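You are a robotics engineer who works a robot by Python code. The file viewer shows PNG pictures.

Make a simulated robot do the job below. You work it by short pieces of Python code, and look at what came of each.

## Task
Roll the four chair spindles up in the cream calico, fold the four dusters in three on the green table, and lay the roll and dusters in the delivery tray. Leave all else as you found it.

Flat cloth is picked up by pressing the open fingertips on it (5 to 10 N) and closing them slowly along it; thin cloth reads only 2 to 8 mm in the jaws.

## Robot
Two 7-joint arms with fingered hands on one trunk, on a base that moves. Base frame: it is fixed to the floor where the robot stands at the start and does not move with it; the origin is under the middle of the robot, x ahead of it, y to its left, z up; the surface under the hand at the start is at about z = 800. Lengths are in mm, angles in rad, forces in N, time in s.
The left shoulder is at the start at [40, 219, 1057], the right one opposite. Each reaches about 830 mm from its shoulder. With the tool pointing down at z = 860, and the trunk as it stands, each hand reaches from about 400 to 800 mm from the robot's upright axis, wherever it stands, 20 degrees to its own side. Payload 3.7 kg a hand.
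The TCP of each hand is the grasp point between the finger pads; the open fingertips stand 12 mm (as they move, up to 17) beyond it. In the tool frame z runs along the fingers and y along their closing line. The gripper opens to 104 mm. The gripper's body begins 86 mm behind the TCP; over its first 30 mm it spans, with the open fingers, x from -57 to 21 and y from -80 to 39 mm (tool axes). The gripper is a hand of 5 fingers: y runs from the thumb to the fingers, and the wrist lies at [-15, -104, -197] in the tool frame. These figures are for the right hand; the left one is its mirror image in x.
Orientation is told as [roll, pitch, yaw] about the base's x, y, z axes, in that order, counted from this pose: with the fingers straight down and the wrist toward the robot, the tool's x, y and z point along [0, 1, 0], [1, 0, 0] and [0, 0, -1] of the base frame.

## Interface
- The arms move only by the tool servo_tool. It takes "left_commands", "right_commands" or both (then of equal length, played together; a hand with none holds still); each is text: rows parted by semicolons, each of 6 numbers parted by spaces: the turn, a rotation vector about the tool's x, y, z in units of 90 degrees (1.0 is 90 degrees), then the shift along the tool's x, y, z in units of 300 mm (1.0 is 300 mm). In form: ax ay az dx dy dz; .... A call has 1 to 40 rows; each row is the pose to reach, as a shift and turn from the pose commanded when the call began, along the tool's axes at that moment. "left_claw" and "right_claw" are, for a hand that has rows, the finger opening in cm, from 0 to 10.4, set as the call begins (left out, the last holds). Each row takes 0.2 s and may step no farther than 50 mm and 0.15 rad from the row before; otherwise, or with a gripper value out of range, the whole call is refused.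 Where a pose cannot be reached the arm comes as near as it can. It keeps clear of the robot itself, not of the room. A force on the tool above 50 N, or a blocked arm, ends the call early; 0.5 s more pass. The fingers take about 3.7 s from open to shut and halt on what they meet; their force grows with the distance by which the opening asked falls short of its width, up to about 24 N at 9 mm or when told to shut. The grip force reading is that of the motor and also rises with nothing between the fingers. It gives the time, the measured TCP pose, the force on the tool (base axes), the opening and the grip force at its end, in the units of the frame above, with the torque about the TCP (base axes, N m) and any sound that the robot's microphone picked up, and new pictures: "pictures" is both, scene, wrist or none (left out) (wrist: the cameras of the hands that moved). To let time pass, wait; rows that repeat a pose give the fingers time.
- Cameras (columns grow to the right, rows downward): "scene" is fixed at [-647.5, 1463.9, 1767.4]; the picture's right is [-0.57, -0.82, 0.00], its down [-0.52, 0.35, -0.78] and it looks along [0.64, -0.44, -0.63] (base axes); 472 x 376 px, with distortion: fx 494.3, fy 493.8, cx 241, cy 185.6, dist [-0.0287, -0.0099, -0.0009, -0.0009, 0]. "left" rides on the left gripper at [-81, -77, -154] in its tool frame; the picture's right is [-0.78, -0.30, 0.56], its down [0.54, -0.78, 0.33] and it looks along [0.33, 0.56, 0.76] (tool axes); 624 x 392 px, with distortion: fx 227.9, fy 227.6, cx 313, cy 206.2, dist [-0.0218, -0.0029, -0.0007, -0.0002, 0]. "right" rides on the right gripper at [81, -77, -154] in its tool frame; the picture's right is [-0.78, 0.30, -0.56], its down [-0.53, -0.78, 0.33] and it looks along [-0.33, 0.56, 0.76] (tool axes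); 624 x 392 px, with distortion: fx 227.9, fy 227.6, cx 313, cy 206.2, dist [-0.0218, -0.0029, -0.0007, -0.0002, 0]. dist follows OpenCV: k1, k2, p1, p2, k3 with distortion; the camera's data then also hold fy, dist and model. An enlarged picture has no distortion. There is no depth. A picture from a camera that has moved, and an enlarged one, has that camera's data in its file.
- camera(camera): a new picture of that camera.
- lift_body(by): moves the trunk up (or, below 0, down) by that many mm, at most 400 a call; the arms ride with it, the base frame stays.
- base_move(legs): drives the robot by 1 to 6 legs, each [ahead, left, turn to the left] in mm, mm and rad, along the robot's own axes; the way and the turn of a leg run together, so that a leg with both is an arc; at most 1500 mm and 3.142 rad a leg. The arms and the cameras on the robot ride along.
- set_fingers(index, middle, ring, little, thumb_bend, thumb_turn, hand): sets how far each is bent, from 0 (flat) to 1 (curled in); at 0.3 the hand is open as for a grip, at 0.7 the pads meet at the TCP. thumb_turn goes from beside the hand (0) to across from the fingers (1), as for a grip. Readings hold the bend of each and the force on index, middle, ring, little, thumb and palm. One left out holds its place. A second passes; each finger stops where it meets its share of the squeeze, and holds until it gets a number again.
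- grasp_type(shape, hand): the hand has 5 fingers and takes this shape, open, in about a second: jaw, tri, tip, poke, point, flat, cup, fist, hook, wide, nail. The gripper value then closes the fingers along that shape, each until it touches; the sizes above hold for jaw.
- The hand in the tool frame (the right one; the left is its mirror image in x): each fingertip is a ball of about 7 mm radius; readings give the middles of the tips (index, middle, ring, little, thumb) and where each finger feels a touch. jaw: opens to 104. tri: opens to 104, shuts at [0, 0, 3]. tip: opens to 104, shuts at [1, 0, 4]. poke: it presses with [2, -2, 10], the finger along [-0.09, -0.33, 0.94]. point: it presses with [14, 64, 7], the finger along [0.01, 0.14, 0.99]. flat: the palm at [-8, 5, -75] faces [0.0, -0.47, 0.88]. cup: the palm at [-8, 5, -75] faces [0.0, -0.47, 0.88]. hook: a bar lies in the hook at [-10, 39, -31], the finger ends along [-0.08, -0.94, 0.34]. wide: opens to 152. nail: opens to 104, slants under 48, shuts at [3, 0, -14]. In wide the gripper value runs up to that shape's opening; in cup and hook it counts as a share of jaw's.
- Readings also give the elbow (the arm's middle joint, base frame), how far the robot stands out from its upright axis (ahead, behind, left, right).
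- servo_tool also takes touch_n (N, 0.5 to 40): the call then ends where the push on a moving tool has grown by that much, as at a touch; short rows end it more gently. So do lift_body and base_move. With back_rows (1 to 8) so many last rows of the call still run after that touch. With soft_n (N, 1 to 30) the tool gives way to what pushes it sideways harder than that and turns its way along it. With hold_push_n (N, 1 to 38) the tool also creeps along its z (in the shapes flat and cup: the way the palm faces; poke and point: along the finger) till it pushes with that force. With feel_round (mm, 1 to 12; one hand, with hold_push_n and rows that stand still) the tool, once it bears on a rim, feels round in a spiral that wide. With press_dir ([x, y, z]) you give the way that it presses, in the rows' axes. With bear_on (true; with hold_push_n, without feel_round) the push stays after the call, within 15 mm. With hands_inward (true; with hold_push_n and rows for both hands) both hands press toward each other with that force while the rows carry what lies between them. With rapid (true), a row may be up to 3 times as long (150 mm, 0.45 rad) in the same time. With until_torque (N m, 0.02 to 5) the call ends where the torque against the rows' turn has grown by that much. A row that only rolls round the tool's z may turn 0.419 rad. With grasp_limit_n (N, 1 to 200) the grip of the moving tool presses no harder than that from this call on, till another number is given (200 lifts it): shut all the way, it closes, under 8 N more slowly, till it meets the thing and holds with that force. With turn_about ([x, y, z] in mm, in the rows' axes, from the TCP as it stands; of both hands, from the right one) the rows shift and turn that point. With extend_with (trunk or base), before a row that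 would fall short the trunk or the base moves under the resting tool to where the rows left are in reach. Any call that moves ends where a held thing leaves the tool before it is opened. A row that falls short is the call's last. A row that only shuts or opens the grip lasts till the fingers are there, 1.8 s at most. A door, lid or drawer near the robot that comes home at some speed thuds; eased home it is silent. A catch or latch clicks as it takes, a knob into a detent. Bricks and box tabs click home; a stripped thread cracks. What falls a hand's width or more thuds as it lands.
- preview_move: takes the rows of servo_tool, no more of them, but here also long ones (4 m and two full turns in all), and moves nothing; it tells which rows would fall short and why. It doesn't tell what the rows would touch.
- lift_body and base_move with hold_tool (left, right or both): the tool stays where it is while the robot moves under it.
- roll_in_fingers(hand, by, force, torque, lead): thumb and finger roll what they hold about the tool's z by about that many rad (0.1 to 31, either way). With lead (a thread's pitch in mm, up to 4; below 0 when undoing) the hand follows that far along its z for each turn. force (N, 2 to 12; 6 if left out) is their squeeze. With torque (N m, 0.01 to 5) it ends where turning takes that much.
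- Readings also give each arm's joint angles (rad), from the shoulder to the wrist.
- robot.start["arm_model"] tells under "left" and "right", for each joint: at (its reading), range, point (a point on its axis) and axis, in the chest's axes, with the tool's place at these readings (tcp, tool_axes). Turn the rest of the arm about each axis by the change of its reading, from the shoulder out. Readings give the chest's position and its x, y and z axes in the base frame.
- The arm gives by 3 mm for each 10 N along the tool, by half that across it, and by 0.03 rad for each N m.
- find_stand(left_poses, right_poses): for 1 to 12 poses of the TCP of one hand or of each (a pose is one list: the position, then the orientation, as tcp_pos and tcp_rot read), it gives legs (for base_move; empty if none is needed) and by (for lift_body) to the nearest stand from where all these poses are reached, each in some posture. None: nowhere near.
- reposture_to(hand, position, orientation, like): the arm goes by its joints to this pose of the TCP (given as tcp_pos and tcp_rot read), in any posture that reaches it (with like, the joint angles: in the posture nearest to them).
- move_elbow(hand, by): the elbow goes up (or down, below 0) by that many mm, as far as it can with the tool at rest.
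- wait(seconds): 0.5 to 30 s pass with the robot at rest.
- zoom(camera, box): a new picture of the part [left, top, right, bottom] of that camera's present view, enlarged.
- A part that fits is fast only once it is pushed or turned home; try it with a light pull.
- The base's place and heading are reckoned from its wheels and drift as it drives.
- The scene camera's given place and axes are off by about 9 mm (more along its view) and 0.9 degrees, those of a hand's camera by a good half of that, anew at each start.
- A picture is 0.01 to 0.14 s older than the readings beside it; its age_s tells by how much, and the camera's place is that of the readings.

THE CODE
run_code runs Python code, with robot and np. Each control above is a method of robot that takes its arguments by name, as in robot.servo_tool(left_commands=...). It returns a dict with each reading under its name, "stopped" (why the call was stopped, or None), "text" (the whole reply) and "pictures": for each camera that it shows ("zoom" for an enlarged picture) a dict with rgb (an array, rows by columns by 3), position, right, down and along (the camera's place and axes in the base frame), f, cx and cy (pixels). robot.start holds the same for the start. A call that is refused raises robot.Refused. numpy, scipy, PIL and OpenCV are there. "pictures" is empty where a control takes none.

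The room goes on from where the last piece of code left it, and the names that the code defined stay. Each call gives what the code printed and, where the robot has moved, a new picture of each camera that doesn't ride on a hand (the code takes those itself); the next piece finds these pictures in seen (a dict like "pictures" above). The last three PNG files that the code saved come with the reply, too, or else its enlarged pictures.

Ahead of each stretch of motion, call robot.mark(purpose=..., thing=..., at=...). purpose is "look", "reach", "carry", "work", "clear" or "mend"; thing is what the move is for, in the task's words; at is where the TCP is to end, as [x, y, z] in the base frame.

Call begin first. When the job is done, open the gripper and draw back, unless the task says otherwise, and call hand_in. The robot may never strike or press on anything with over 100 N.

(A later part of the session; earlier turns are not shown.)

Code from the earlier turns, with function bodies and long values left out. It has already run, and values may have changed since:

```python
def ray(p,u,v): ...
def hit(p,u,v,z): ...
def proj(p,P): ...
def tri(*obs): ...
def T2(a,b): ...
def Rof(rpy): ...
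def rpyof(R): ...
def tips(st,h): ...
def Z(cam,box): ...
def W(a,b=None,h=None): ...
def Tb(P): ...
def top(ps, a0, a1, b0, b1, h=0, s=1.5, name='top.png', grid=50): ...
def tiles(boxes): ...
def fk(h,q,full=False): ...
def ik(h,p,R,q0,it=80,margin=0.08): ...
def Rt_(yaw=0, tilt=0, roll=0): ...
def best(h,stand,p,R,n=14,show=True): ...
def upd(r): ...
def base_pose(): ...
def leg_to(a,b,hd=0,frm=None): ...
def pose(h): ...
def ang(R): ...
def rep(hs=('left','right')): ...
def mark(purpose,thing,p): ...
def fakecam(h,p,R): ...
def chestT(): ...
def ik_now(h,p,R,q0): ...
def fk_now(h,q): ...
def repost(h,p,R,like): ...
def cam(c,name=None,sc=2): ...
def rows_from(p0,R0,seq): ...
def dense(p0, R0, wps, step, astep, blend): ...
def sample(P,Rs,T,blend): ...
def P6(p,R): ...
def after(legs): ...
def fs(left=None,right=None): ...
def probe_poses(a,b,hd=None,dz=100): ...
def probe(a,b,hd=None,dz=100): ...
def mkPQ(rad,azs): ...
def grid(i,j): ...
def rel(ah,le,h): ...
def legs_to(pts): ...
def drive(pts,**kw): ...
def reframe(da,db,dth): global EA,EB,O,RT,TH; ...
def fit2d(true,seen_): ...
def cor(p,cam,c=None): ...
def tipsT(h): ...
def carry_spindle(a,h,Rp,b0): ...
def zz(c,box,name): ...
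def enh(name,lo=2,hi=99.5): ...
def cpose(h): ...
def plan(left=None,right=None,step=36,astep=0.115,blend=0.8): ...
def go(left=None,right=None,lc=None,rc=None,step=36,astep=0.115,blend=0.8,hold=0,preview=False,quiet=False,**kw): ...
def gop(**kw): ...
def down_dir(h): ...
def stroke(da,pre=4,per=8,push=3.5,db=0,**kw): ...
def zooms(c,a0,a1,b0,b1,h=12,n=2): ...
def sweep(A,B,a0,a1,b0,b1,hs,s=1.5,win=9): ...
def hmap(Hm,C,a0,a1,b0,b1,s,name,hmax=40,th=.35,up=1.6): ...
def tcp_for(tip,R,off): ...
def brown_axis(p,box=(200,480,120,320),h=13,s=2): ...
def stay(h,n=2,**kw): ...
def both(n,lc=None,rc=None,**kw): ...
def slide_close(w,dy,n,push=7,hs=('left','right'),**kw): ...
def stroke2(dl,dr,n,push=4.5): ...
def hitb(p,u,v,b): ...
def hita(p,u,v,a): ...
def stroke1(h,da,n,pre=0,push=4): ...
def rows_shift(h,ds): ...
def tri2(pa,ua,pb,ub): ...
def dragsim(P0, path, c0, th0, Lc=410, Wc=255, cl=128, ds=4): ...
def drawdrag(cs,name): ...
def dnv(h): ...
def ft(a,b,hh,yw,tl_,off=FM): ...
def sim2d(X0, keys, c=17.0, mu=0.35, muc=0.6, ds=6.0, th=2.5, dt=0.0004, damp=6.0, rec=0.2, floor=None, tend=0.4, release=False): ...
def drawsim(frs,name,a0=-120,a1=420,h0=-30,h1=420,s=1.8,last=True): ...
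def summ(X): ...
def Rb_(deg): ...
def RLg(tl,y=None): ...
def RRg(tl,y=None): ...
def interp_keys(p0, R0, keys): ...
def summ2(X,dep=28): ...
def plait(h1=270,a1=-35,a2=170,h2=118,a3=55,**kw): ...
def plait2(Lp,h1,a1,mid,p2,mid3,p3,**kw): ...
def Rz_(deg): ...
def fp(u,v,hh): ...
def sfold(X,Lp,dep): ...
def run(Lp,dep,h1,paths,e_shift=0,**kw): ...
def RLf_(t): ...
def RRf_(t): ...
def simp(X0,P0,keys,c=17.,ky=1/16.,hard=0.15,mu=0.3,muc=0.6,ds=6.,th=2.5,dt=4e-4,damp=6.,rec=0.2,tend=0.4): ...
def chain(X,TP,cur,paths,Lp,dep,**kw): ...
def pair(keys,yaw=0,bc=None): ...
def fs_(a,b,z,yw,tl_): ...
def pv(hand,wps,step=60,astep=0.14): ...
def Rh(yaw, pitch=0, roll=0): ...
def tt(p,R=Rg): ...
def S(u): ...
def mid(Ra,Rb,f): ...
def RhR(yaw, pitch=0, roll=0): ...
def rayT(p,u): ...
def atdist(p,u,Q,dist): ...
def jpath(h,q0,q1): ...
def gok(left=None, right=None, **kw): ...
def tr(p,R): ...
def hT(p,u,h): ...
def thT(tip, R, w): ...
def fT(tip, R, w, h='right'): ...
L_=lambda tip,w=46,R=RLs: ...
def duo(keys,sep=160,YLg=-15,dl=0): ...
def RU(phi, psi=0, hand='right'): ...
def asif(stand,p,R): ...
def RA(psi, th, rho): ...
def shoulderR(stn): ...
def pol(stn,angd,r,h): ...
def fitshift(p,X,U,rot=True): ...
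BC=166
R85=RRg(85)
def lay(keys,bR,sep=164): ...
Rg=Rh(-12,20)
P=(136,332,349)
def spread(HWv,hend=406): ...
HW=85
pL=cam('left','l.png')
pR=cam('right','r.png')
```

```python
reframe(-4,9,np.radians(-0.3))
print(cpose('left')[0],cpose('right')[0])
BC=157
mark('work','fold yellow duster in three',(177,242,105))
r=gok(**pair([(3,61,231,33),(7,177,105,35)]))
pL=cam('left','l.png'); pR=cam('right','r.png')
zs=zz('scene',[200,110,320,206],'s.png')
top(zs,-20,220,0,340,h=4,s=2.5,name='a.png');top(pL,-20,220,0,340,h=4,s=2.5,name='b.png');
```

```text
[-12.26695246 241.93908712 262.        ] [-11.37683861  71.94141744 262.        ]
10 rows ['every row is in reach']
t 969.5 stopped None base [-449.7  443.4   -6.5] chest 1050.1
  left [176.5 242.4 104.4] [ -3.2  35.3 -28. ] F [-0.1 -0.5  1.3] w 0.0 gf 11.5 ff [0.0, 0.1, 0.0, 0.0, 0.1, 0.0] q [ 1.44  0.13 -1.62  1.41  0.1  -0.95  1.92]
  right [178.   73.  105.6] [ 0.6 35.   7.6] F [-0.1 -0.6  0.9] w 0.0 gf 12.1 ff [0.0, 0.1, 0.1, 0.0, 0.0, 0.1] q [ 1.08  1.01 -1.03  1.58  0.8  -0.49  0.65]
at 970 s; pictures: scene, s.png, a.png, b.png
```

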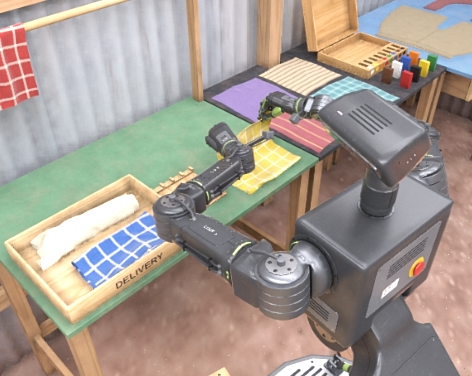

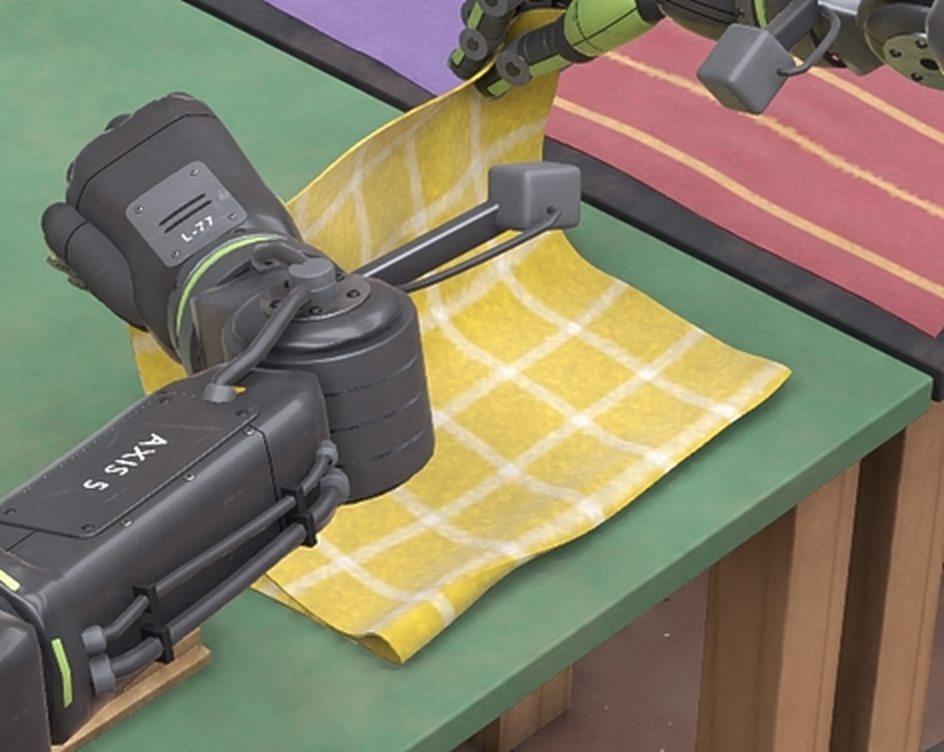

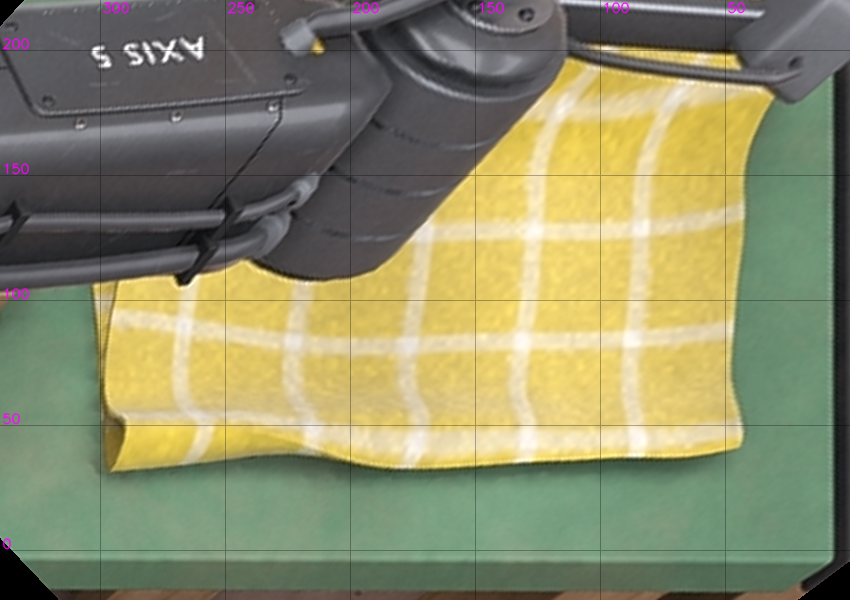

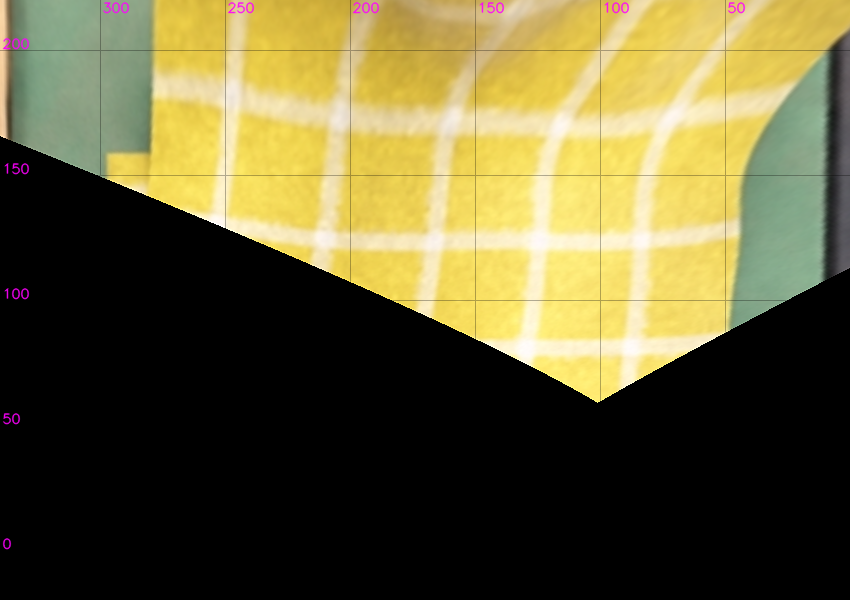

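```python
BC=168
mark('work','fold yellow duster in three',(75,253,15))
k=pair([(1,172,106,35),(3,128,90,40),(2,96,64,45),(2,77,30,48)])
k['left'].append((3,(74,BC+HW,15),RLg(48)));k['right'].append((3,(76,BC-HW,12),RRg(48)))
r=gok(**k)
pL=cam('left','l.png'); pR=cam('right','r.png')
zs=zz('scene',[200,110,320,206],'s.png')
```

```text
11 rows ['every row is in reach']
t 972.2 stopped None base [-449.7  443.4   -6.5] chest 1050.4
  left [ 73.2 253.3  17. ] [ -3.8  48.7 -27. ] F [ 0.2 -0.1  5.1] w 0.0 gf 12.2 ff [0.0, 0.0, 0.0, 0.0, 0.1, 0.0] q [ 1.18  0.15 -1.8   1.66 -0.48 -1.28  2.12]
  right [76.8 84.  16.1] [ 1.  48.2  7.1] F [ 0.7 -1.2  7. ] w 0.0 gf 11.7 ff [0.1, 0.1, 0.0, 0.0, 0.1, 0.0] q [ 0.14  0.96 -0.35  1.88 -0.16 -0.24  1.19]
at 972 s; pictures: scene, l.png, r.png, s.png
```

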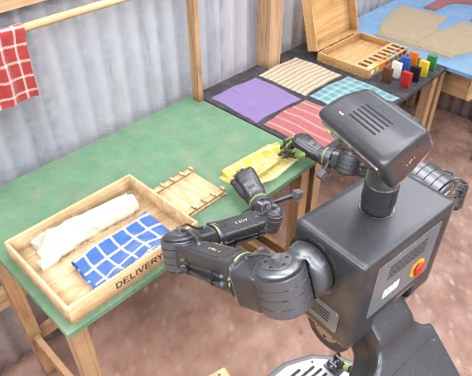

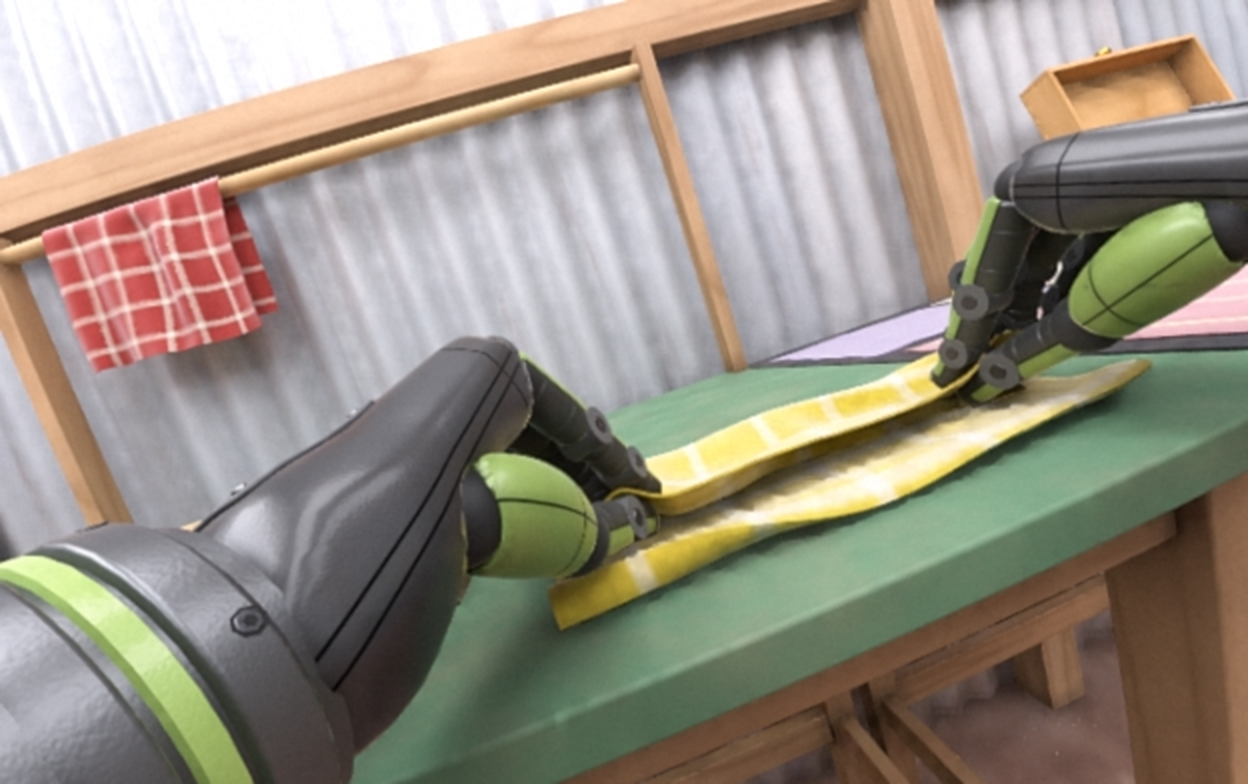

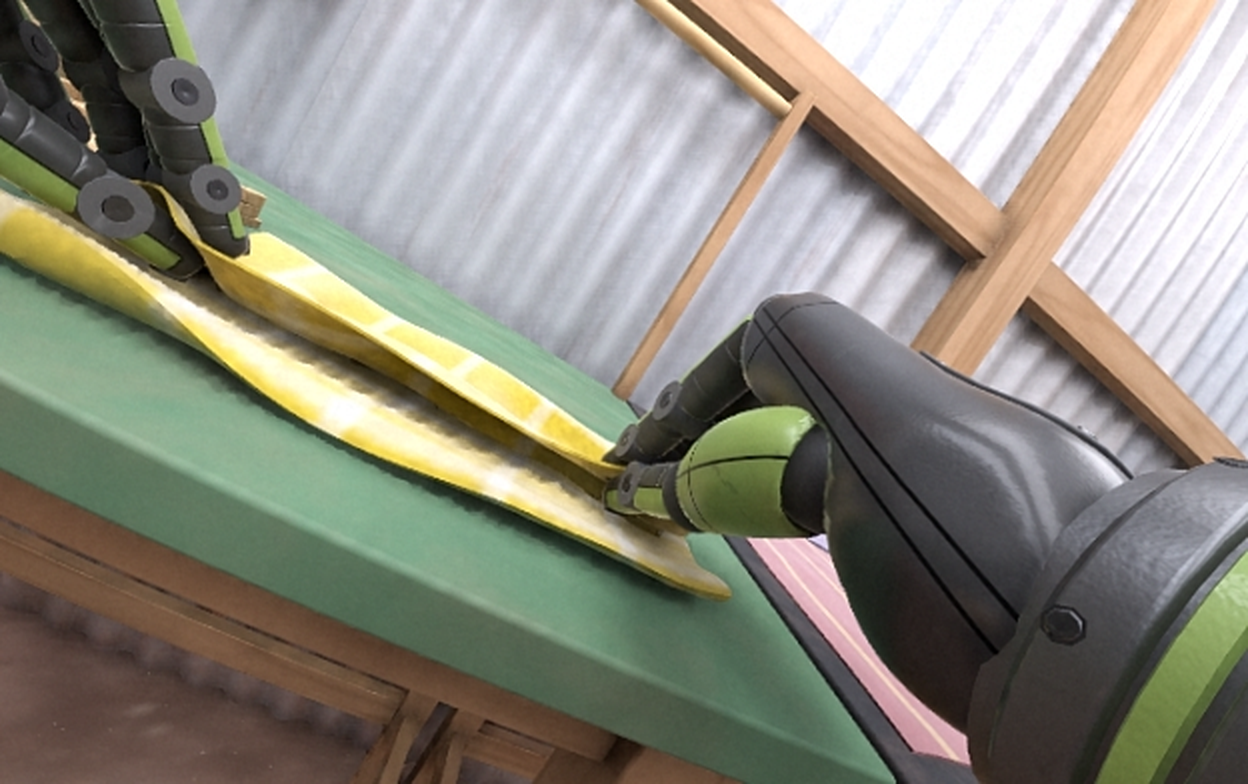

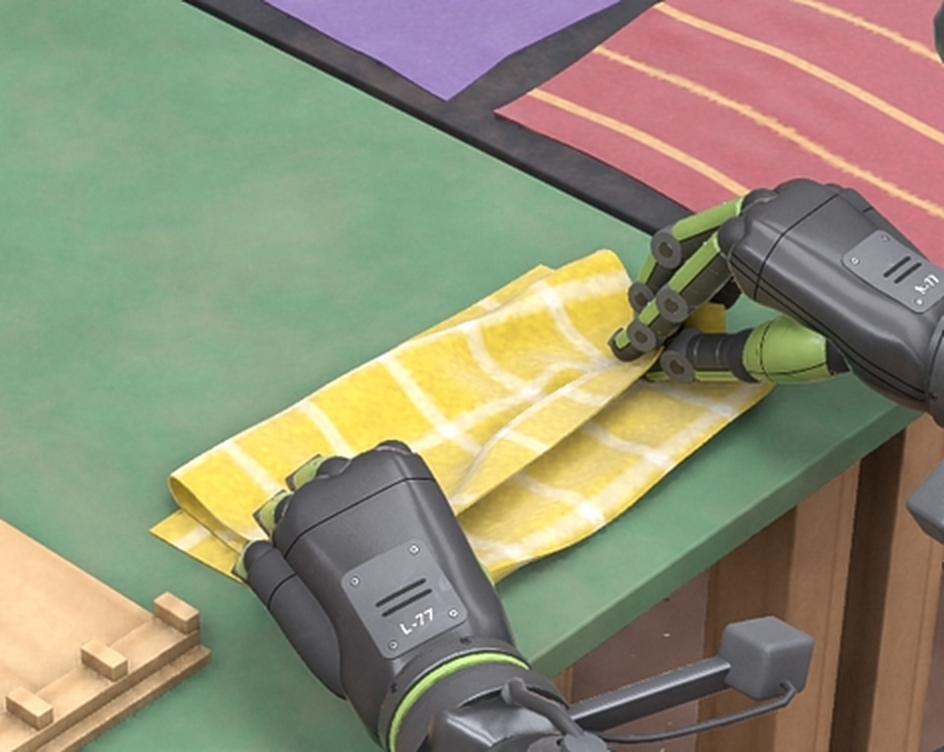

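```python
br=BC-HW; bl=BC+HW
mark('work','slide folded yellow duster to the edge',(13,bl,14))
r=gok(left=[(7,(12,bl,14),RLg(48))],right=[(7,(7,br,12),RRg(48))])
pL=cam('left','l.png'); pR=cam('right','r.png')
zs=zz('scene',[215,125,315,205],'s.png')
```

```text
7 rows ['every row is in reach']
t 974.4 stopped None base [-449.7  443.4   -6.5] chest 1050.8
  left [ 11.4 253.9  16.5] [ -4.   48.9 -27. ] F [ 1.1 -0.9  6.4] w 0.0 gf 11.8 ff [0.0, 0.0, 0.1, 0.0, 0.1, 0.1] q [ 1.14  0.13 -1.85  1.81 -0.51 -1.47  2.07]
  right [ 7.8 84.2 16.3] [ 1.  48.2  7.1] F [ 1.2 -0.2  7. ] w 0.0 gf 12.0 ff [0.0, 0.1, 0.1, 0.0, 0.0, 0.1] q [-0.25  0.97 -0.05  2.08 -0.22 -0.23  1.22]
at 975 s; pictures: scene, l.png, r.png, s.png
```

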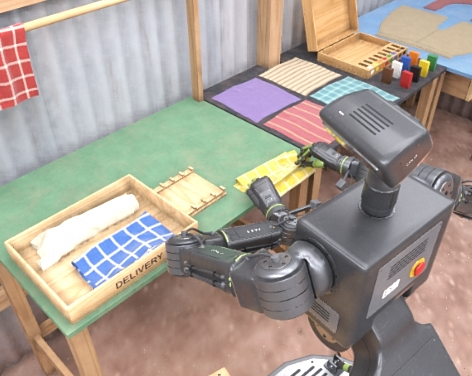

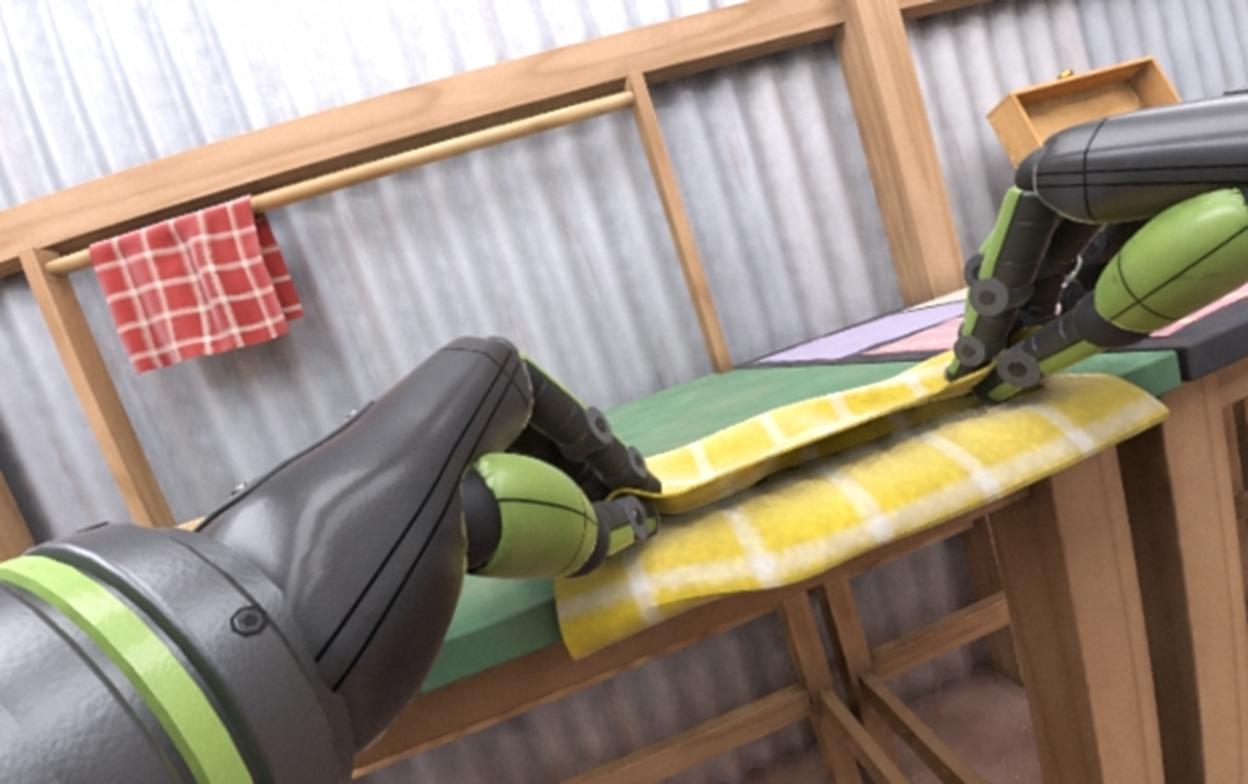

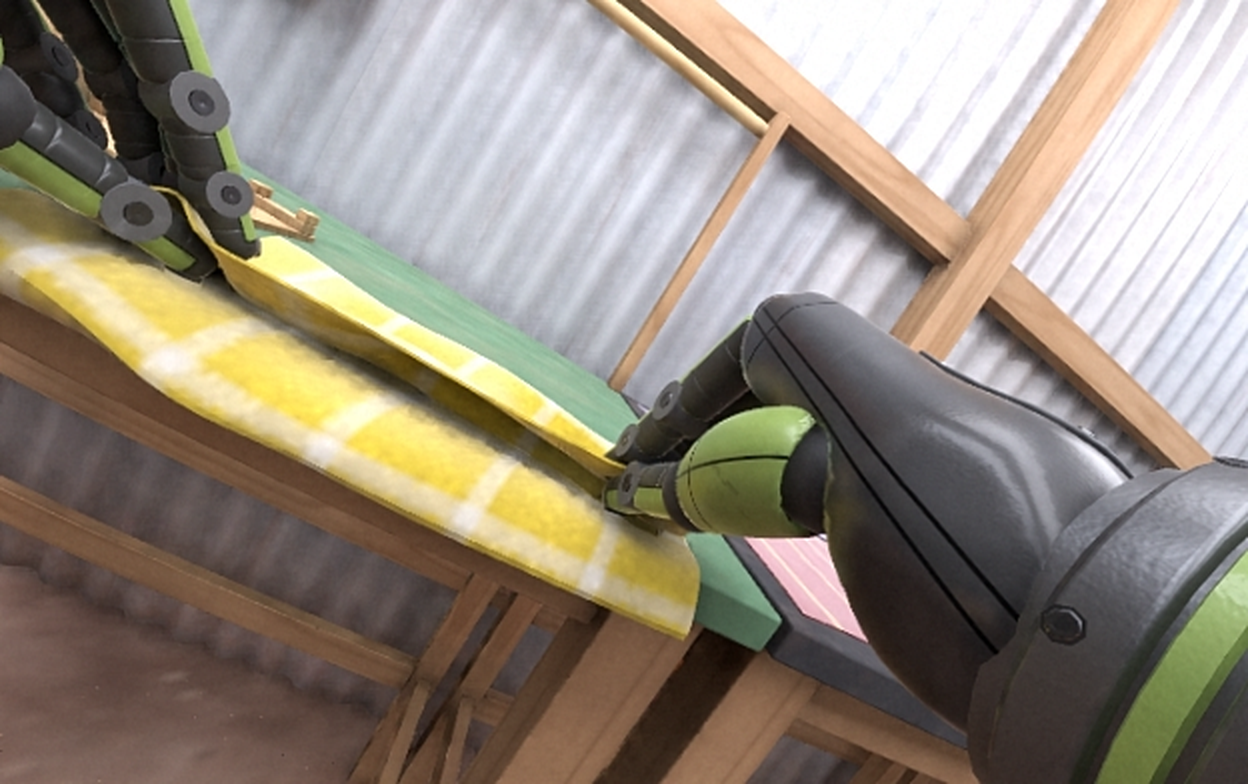

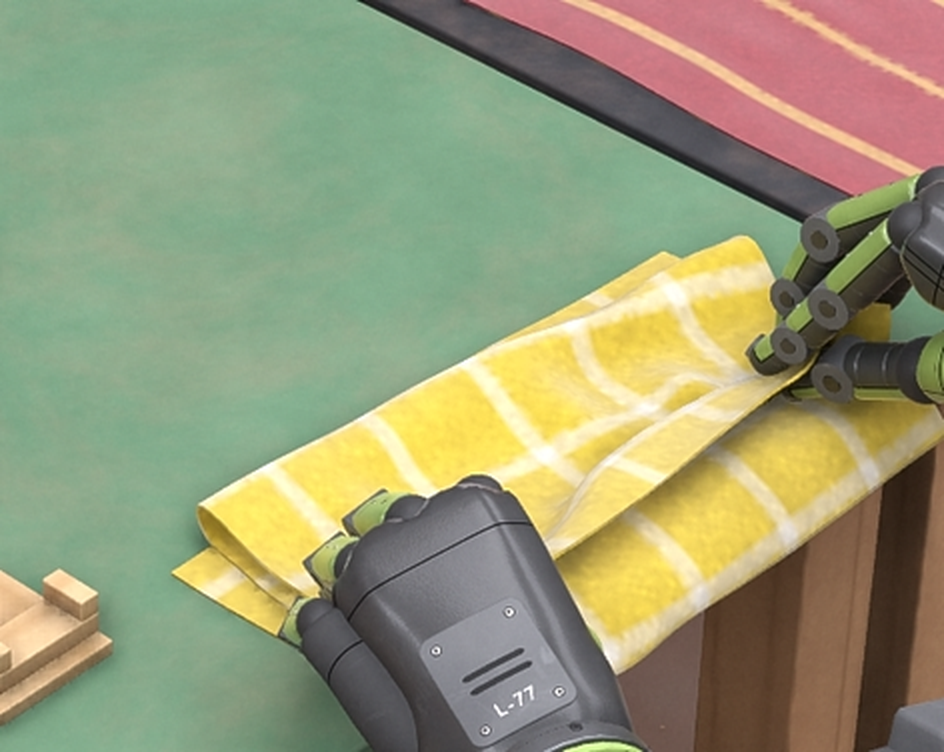

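```python
for nm,ul,ur in (('s4',(768,587),(148,380)),('s3',(882,543),(312,468)),('s2',(995,499),(459,535)),('s1',(1092,455),(585,594)),('corner',(1168,412),(683,639)),('tblcorner',(1175,351),(781,620))):
    print(nm,tri2(pL,ul,pR,ur))
top(zs,-50,150,0,340,h=4,s=2.5,name='a.png');
```

```text
s4 (array([-34., 224., -10.]), 1.1)
s3 (array([-31., 180., -14.]), 1.4)
s2 (array([-32., 134., -14.]), 4.3)
s1 (array([-32.,  90., -15.]), 4.7)
corner (array([-33.,  52., -13.]), 2.6)
tblcorner (array([-8.,  2., -2.]), 5.4)
at 975 s; pictures: a.png
```

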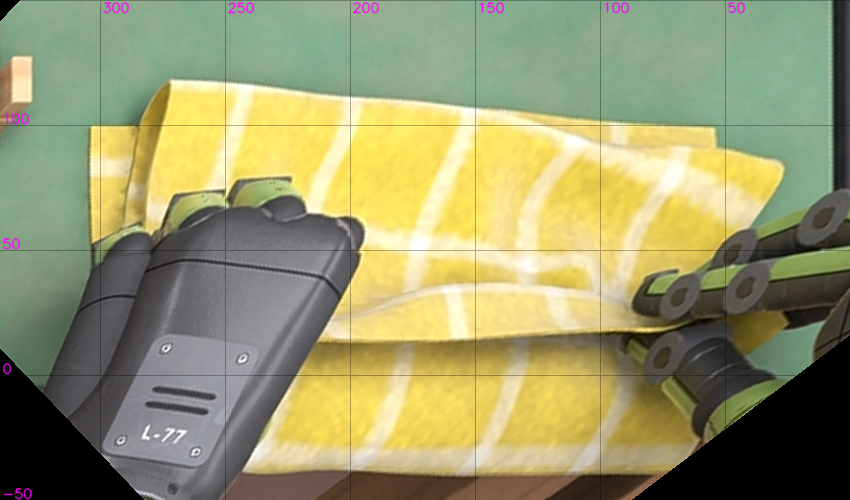

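```python
mark('work','fold yellow duster in three',(-9,br+3,26))
r=gok(right=[(1,(6,br,21),RRg(52)),(2,(-9,br+3,26),RRg(62))],quiet=True)
mark('reach','folded yellow duster at its fold',(-55,92,-3))
r=gok(right=[(1,(-10,br+3,28),RRg(64)),(1,(-13,br+3,32),RRg(67)),(1,(-27,br+4,35),RRg(70)),(1,(-46,br+5,36),RRg(74)),(1,(-60,br+6,30),RRg(78)),(3,(-58,90,-3),RRg(85))],rc=46)
pL=cam('left','l.png'); pR=cam('right','r.png')
zs=zz('scene',[215,125,315,205],'s.png')
```

```text
3 rows ['every row is in reach']
8 rows ['every row is in reach']
t 978.9 stopped None base [-449.7  443.4   -6.5] chest 1049.8
  right [-57.5  91.5  -3. ] [ 6.9 85.1  1.1] F [0.8 0.3 2.7] w 45.8 gf 0.1 ff [0.1, 0.0, 0.0, 0.0, 0.0, 0.0] q [-0.33  0.18  0.33  1.75 -0.37  0.82  0.78]
at 979 s; pictures: scene, l.png, r.png, s.png
```

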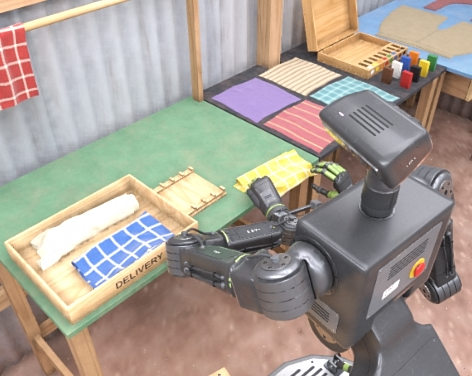

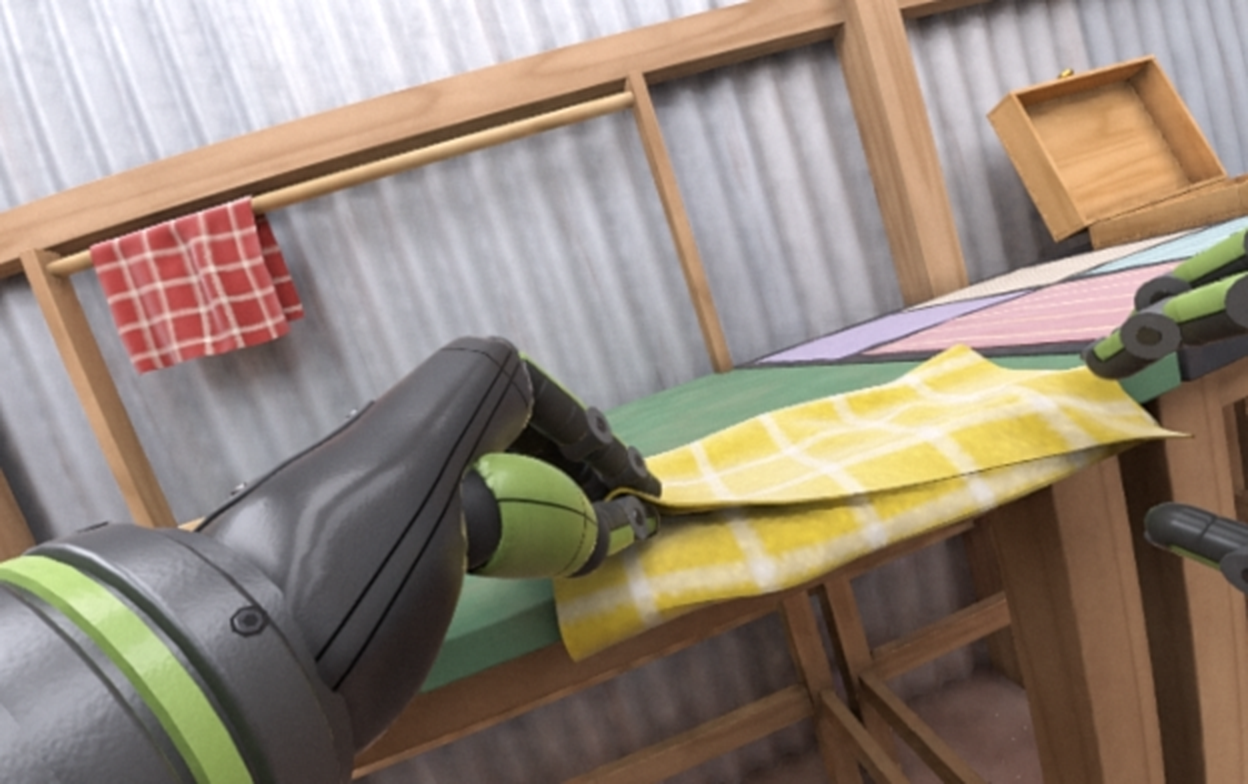

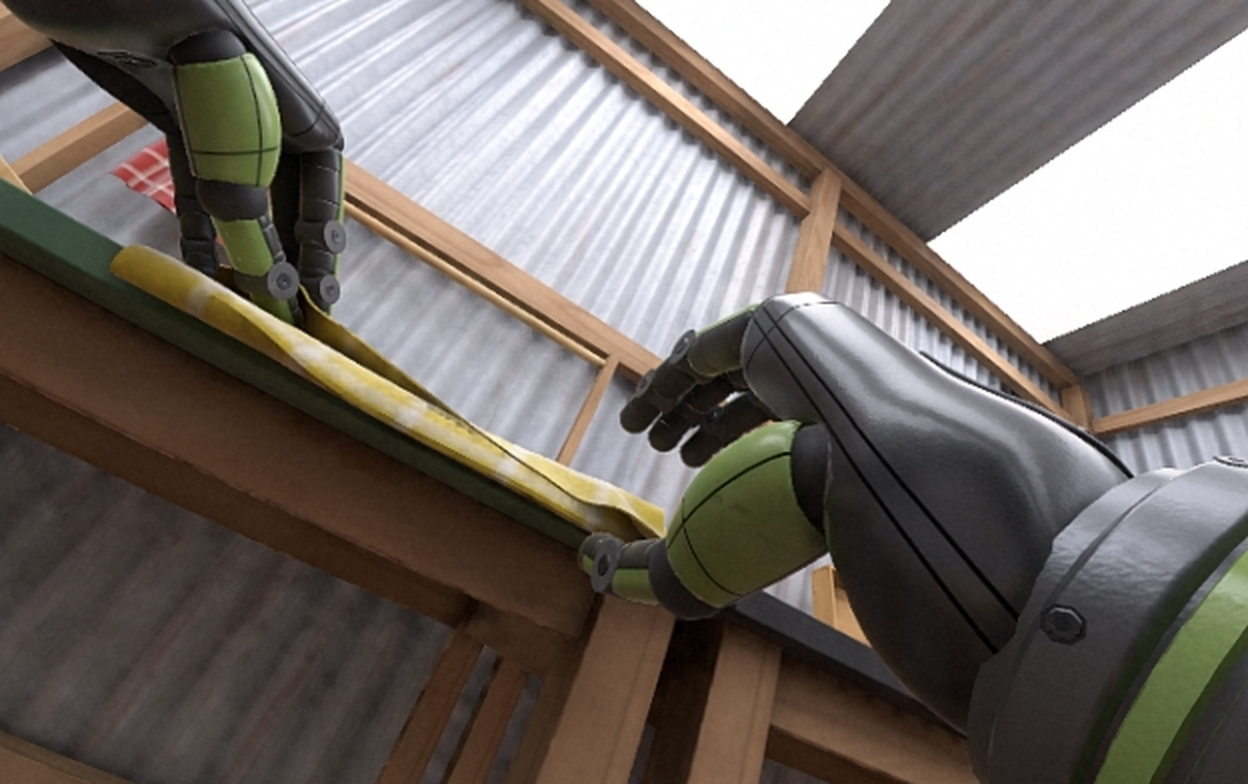

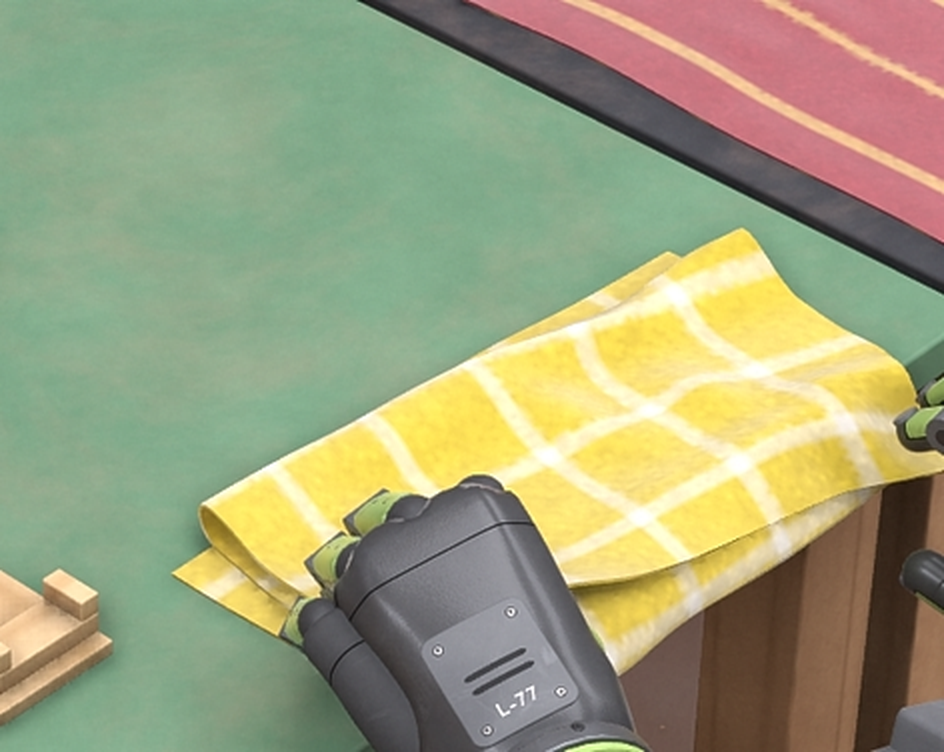

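```python
r=gok(right=[(3,(-19,90,-4),R85)],quiet=True)
print(tipsT('right').round(1))
r=gok(right=[(3,(-19,90,0),R85),(4,(-20,90,5),R85),(3,(-20,90,5),R85)],rc=0,grasp_limit_n=14)
print(tipsT('right').round(1))
pL=cam('left','l.png'); pR=cam('right','r.png')
zs=zz('scene',[215,125,315,205],'s.png')
```

```text
3 rows ['every row is in reach']
[[-12.2  98.8  25.1]
 [-10.   81.1  26.5]
 [-10.4  64.9  24.7]
 [-20.7  48.   28. ]
 [-16.9  91.5 -35.8]]
10 rows ['every row is in reach']
t 982.4 stopped None base [-449.7  443.4   -6.5] chest 1049.9
  right [-19.6  91.3   5.4] [ 8.  85.2 -0.1] F [ 0.1 -0.   4.4] w 0.0 gf 14.0 ff [0.1, 0.0, 0.0, 0.0, 0.1, 0.0] q [-0.23  0.24  0.26  1.7  -0.32  0.75  0.73]
[[-14.8  98.6   9.8]
 [-12.8  81.5  10.1]
 [-14.   63.1   8. ]
 [-25.8  46.7   8. ]
 [-16.3  91.7  -6.4]]
at 983 s; pictures: scene, l.png, r.png, s.png
```

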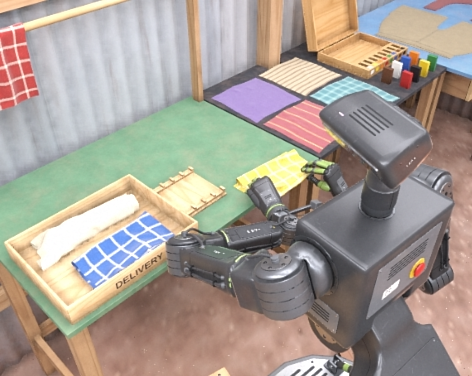

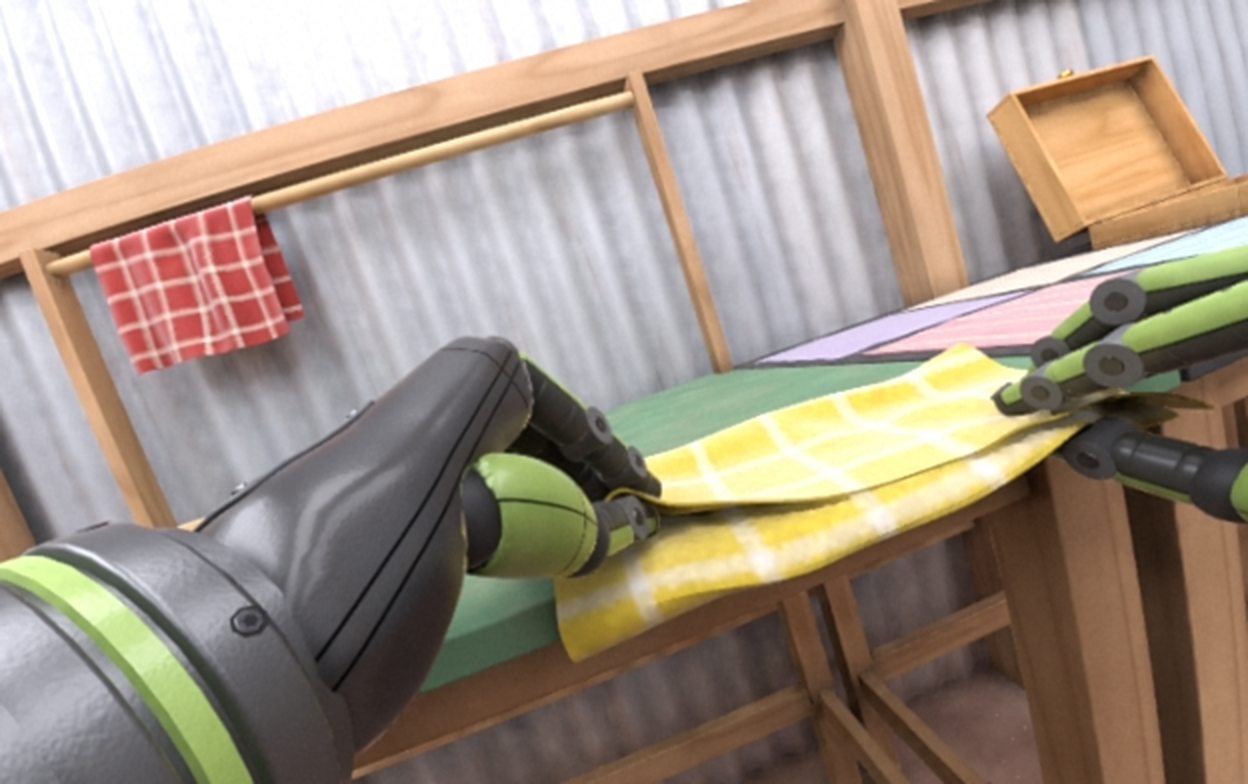

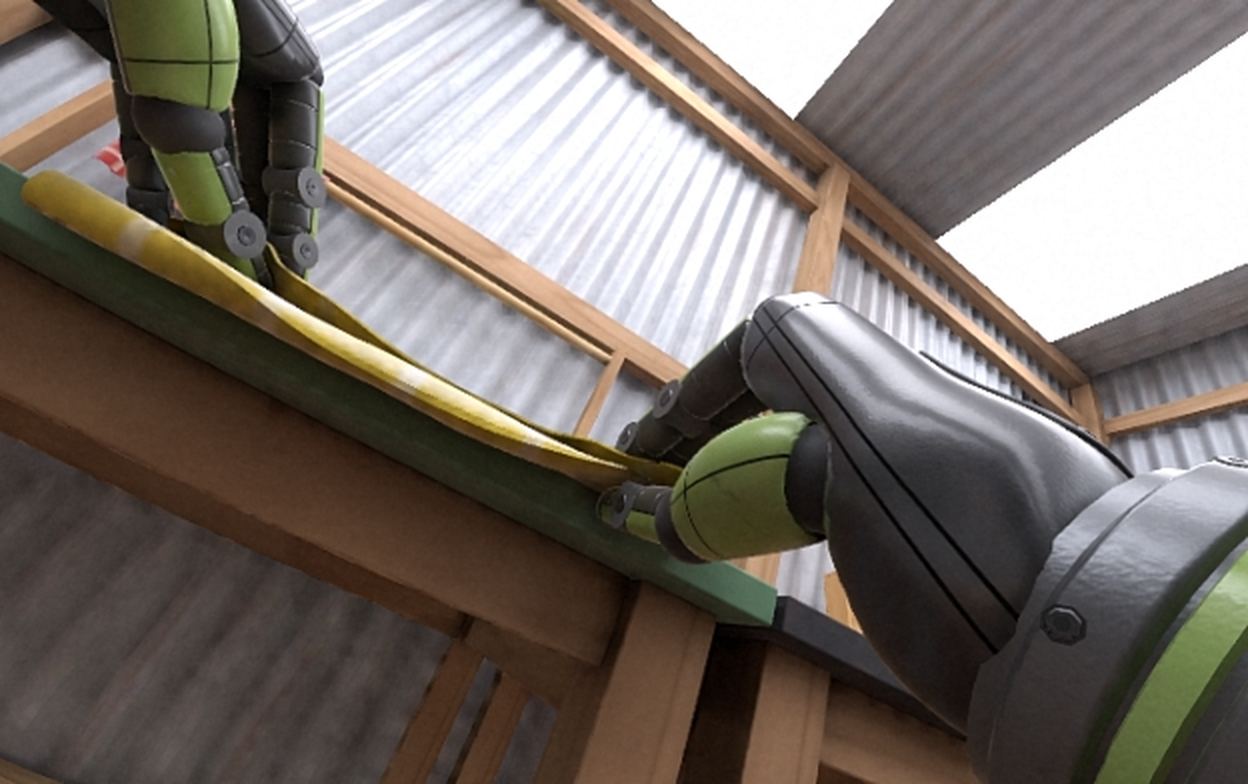

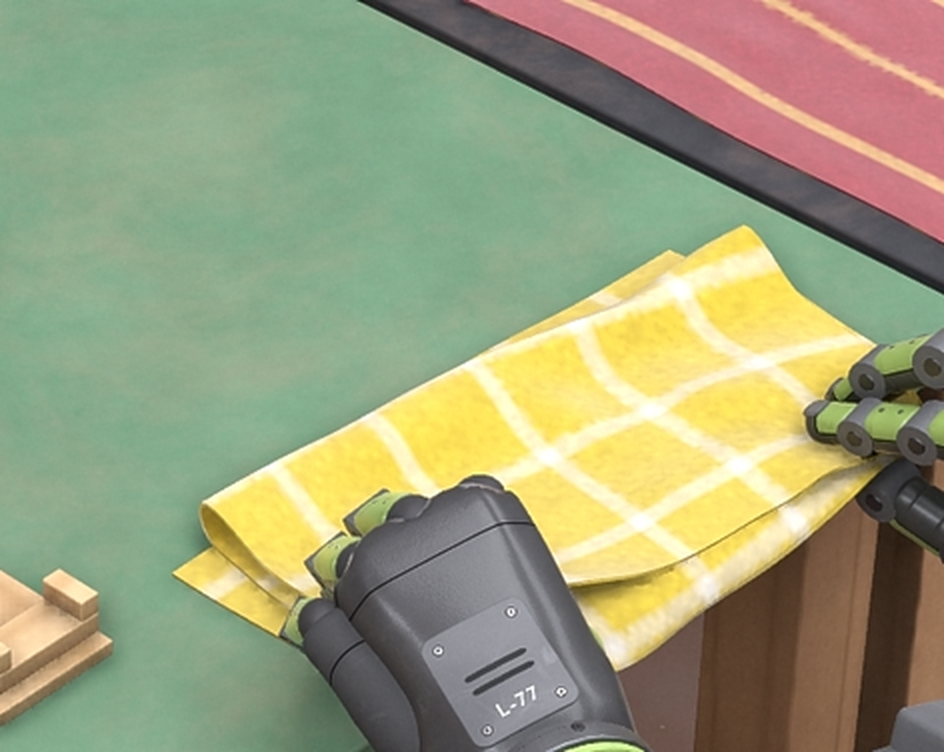

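```python
mark('work','fold yellow duster in three',(-11,bl+2,28))
r=gok(left=[(1,(11,bl,23),RLg(52,-29)),(2,(-11,bl+2,28),RLg(62,-27))],quiet=True)
mark('reach','folded yellow duster at its fold',(-56,257,-3))
r=gok(left=[(1,(-12,bl+2,30),RLg(64,-26)),(1,(-15,bl+2,34),RLg(67,-25)),(1,(-29,bl+3,37),RLg(70,-23)),(1,(-48,bl+4,38),RLg(74,-21)),(1,(-61,bl+4,32),RLg(78,-19)),(3,(-57,257,-3),RLg(85,-15))],lc=46)
pL=cam('left','l.png'); pR=cam('right','r.png')
zs=zz('scene',[215,125,315,205],'s.png')
print(tipsT('left').round(1))
```

```text
3 rows ['every row is in reach']
8 rows ['every row is in reach']
t 986.5 stopped None base [-449.7  443.4   -6.5] chest 1050.2
  left [-57.4 258.1  -3.2] [-15.4  85.1   0.5] F [ 1.  -0.6  3.7] w 44.5 gf 0.0 ff [0.0, 0.0, 0.0, 0.1, 0.0, 0.0] q [ 0.69 -0.06 -1.86  1.39 -1.41 -1.72  1.81]
[[-52.4 250.2  26.7]
 [-48.8 266.4  25.8]
 [-48.1 284.7  26.6]
 [-55.3 301.5  30.8]
 [-57.  257.5 -34.4]]
at 987 s; pictures: scene, l.png, r.png, s.png
```

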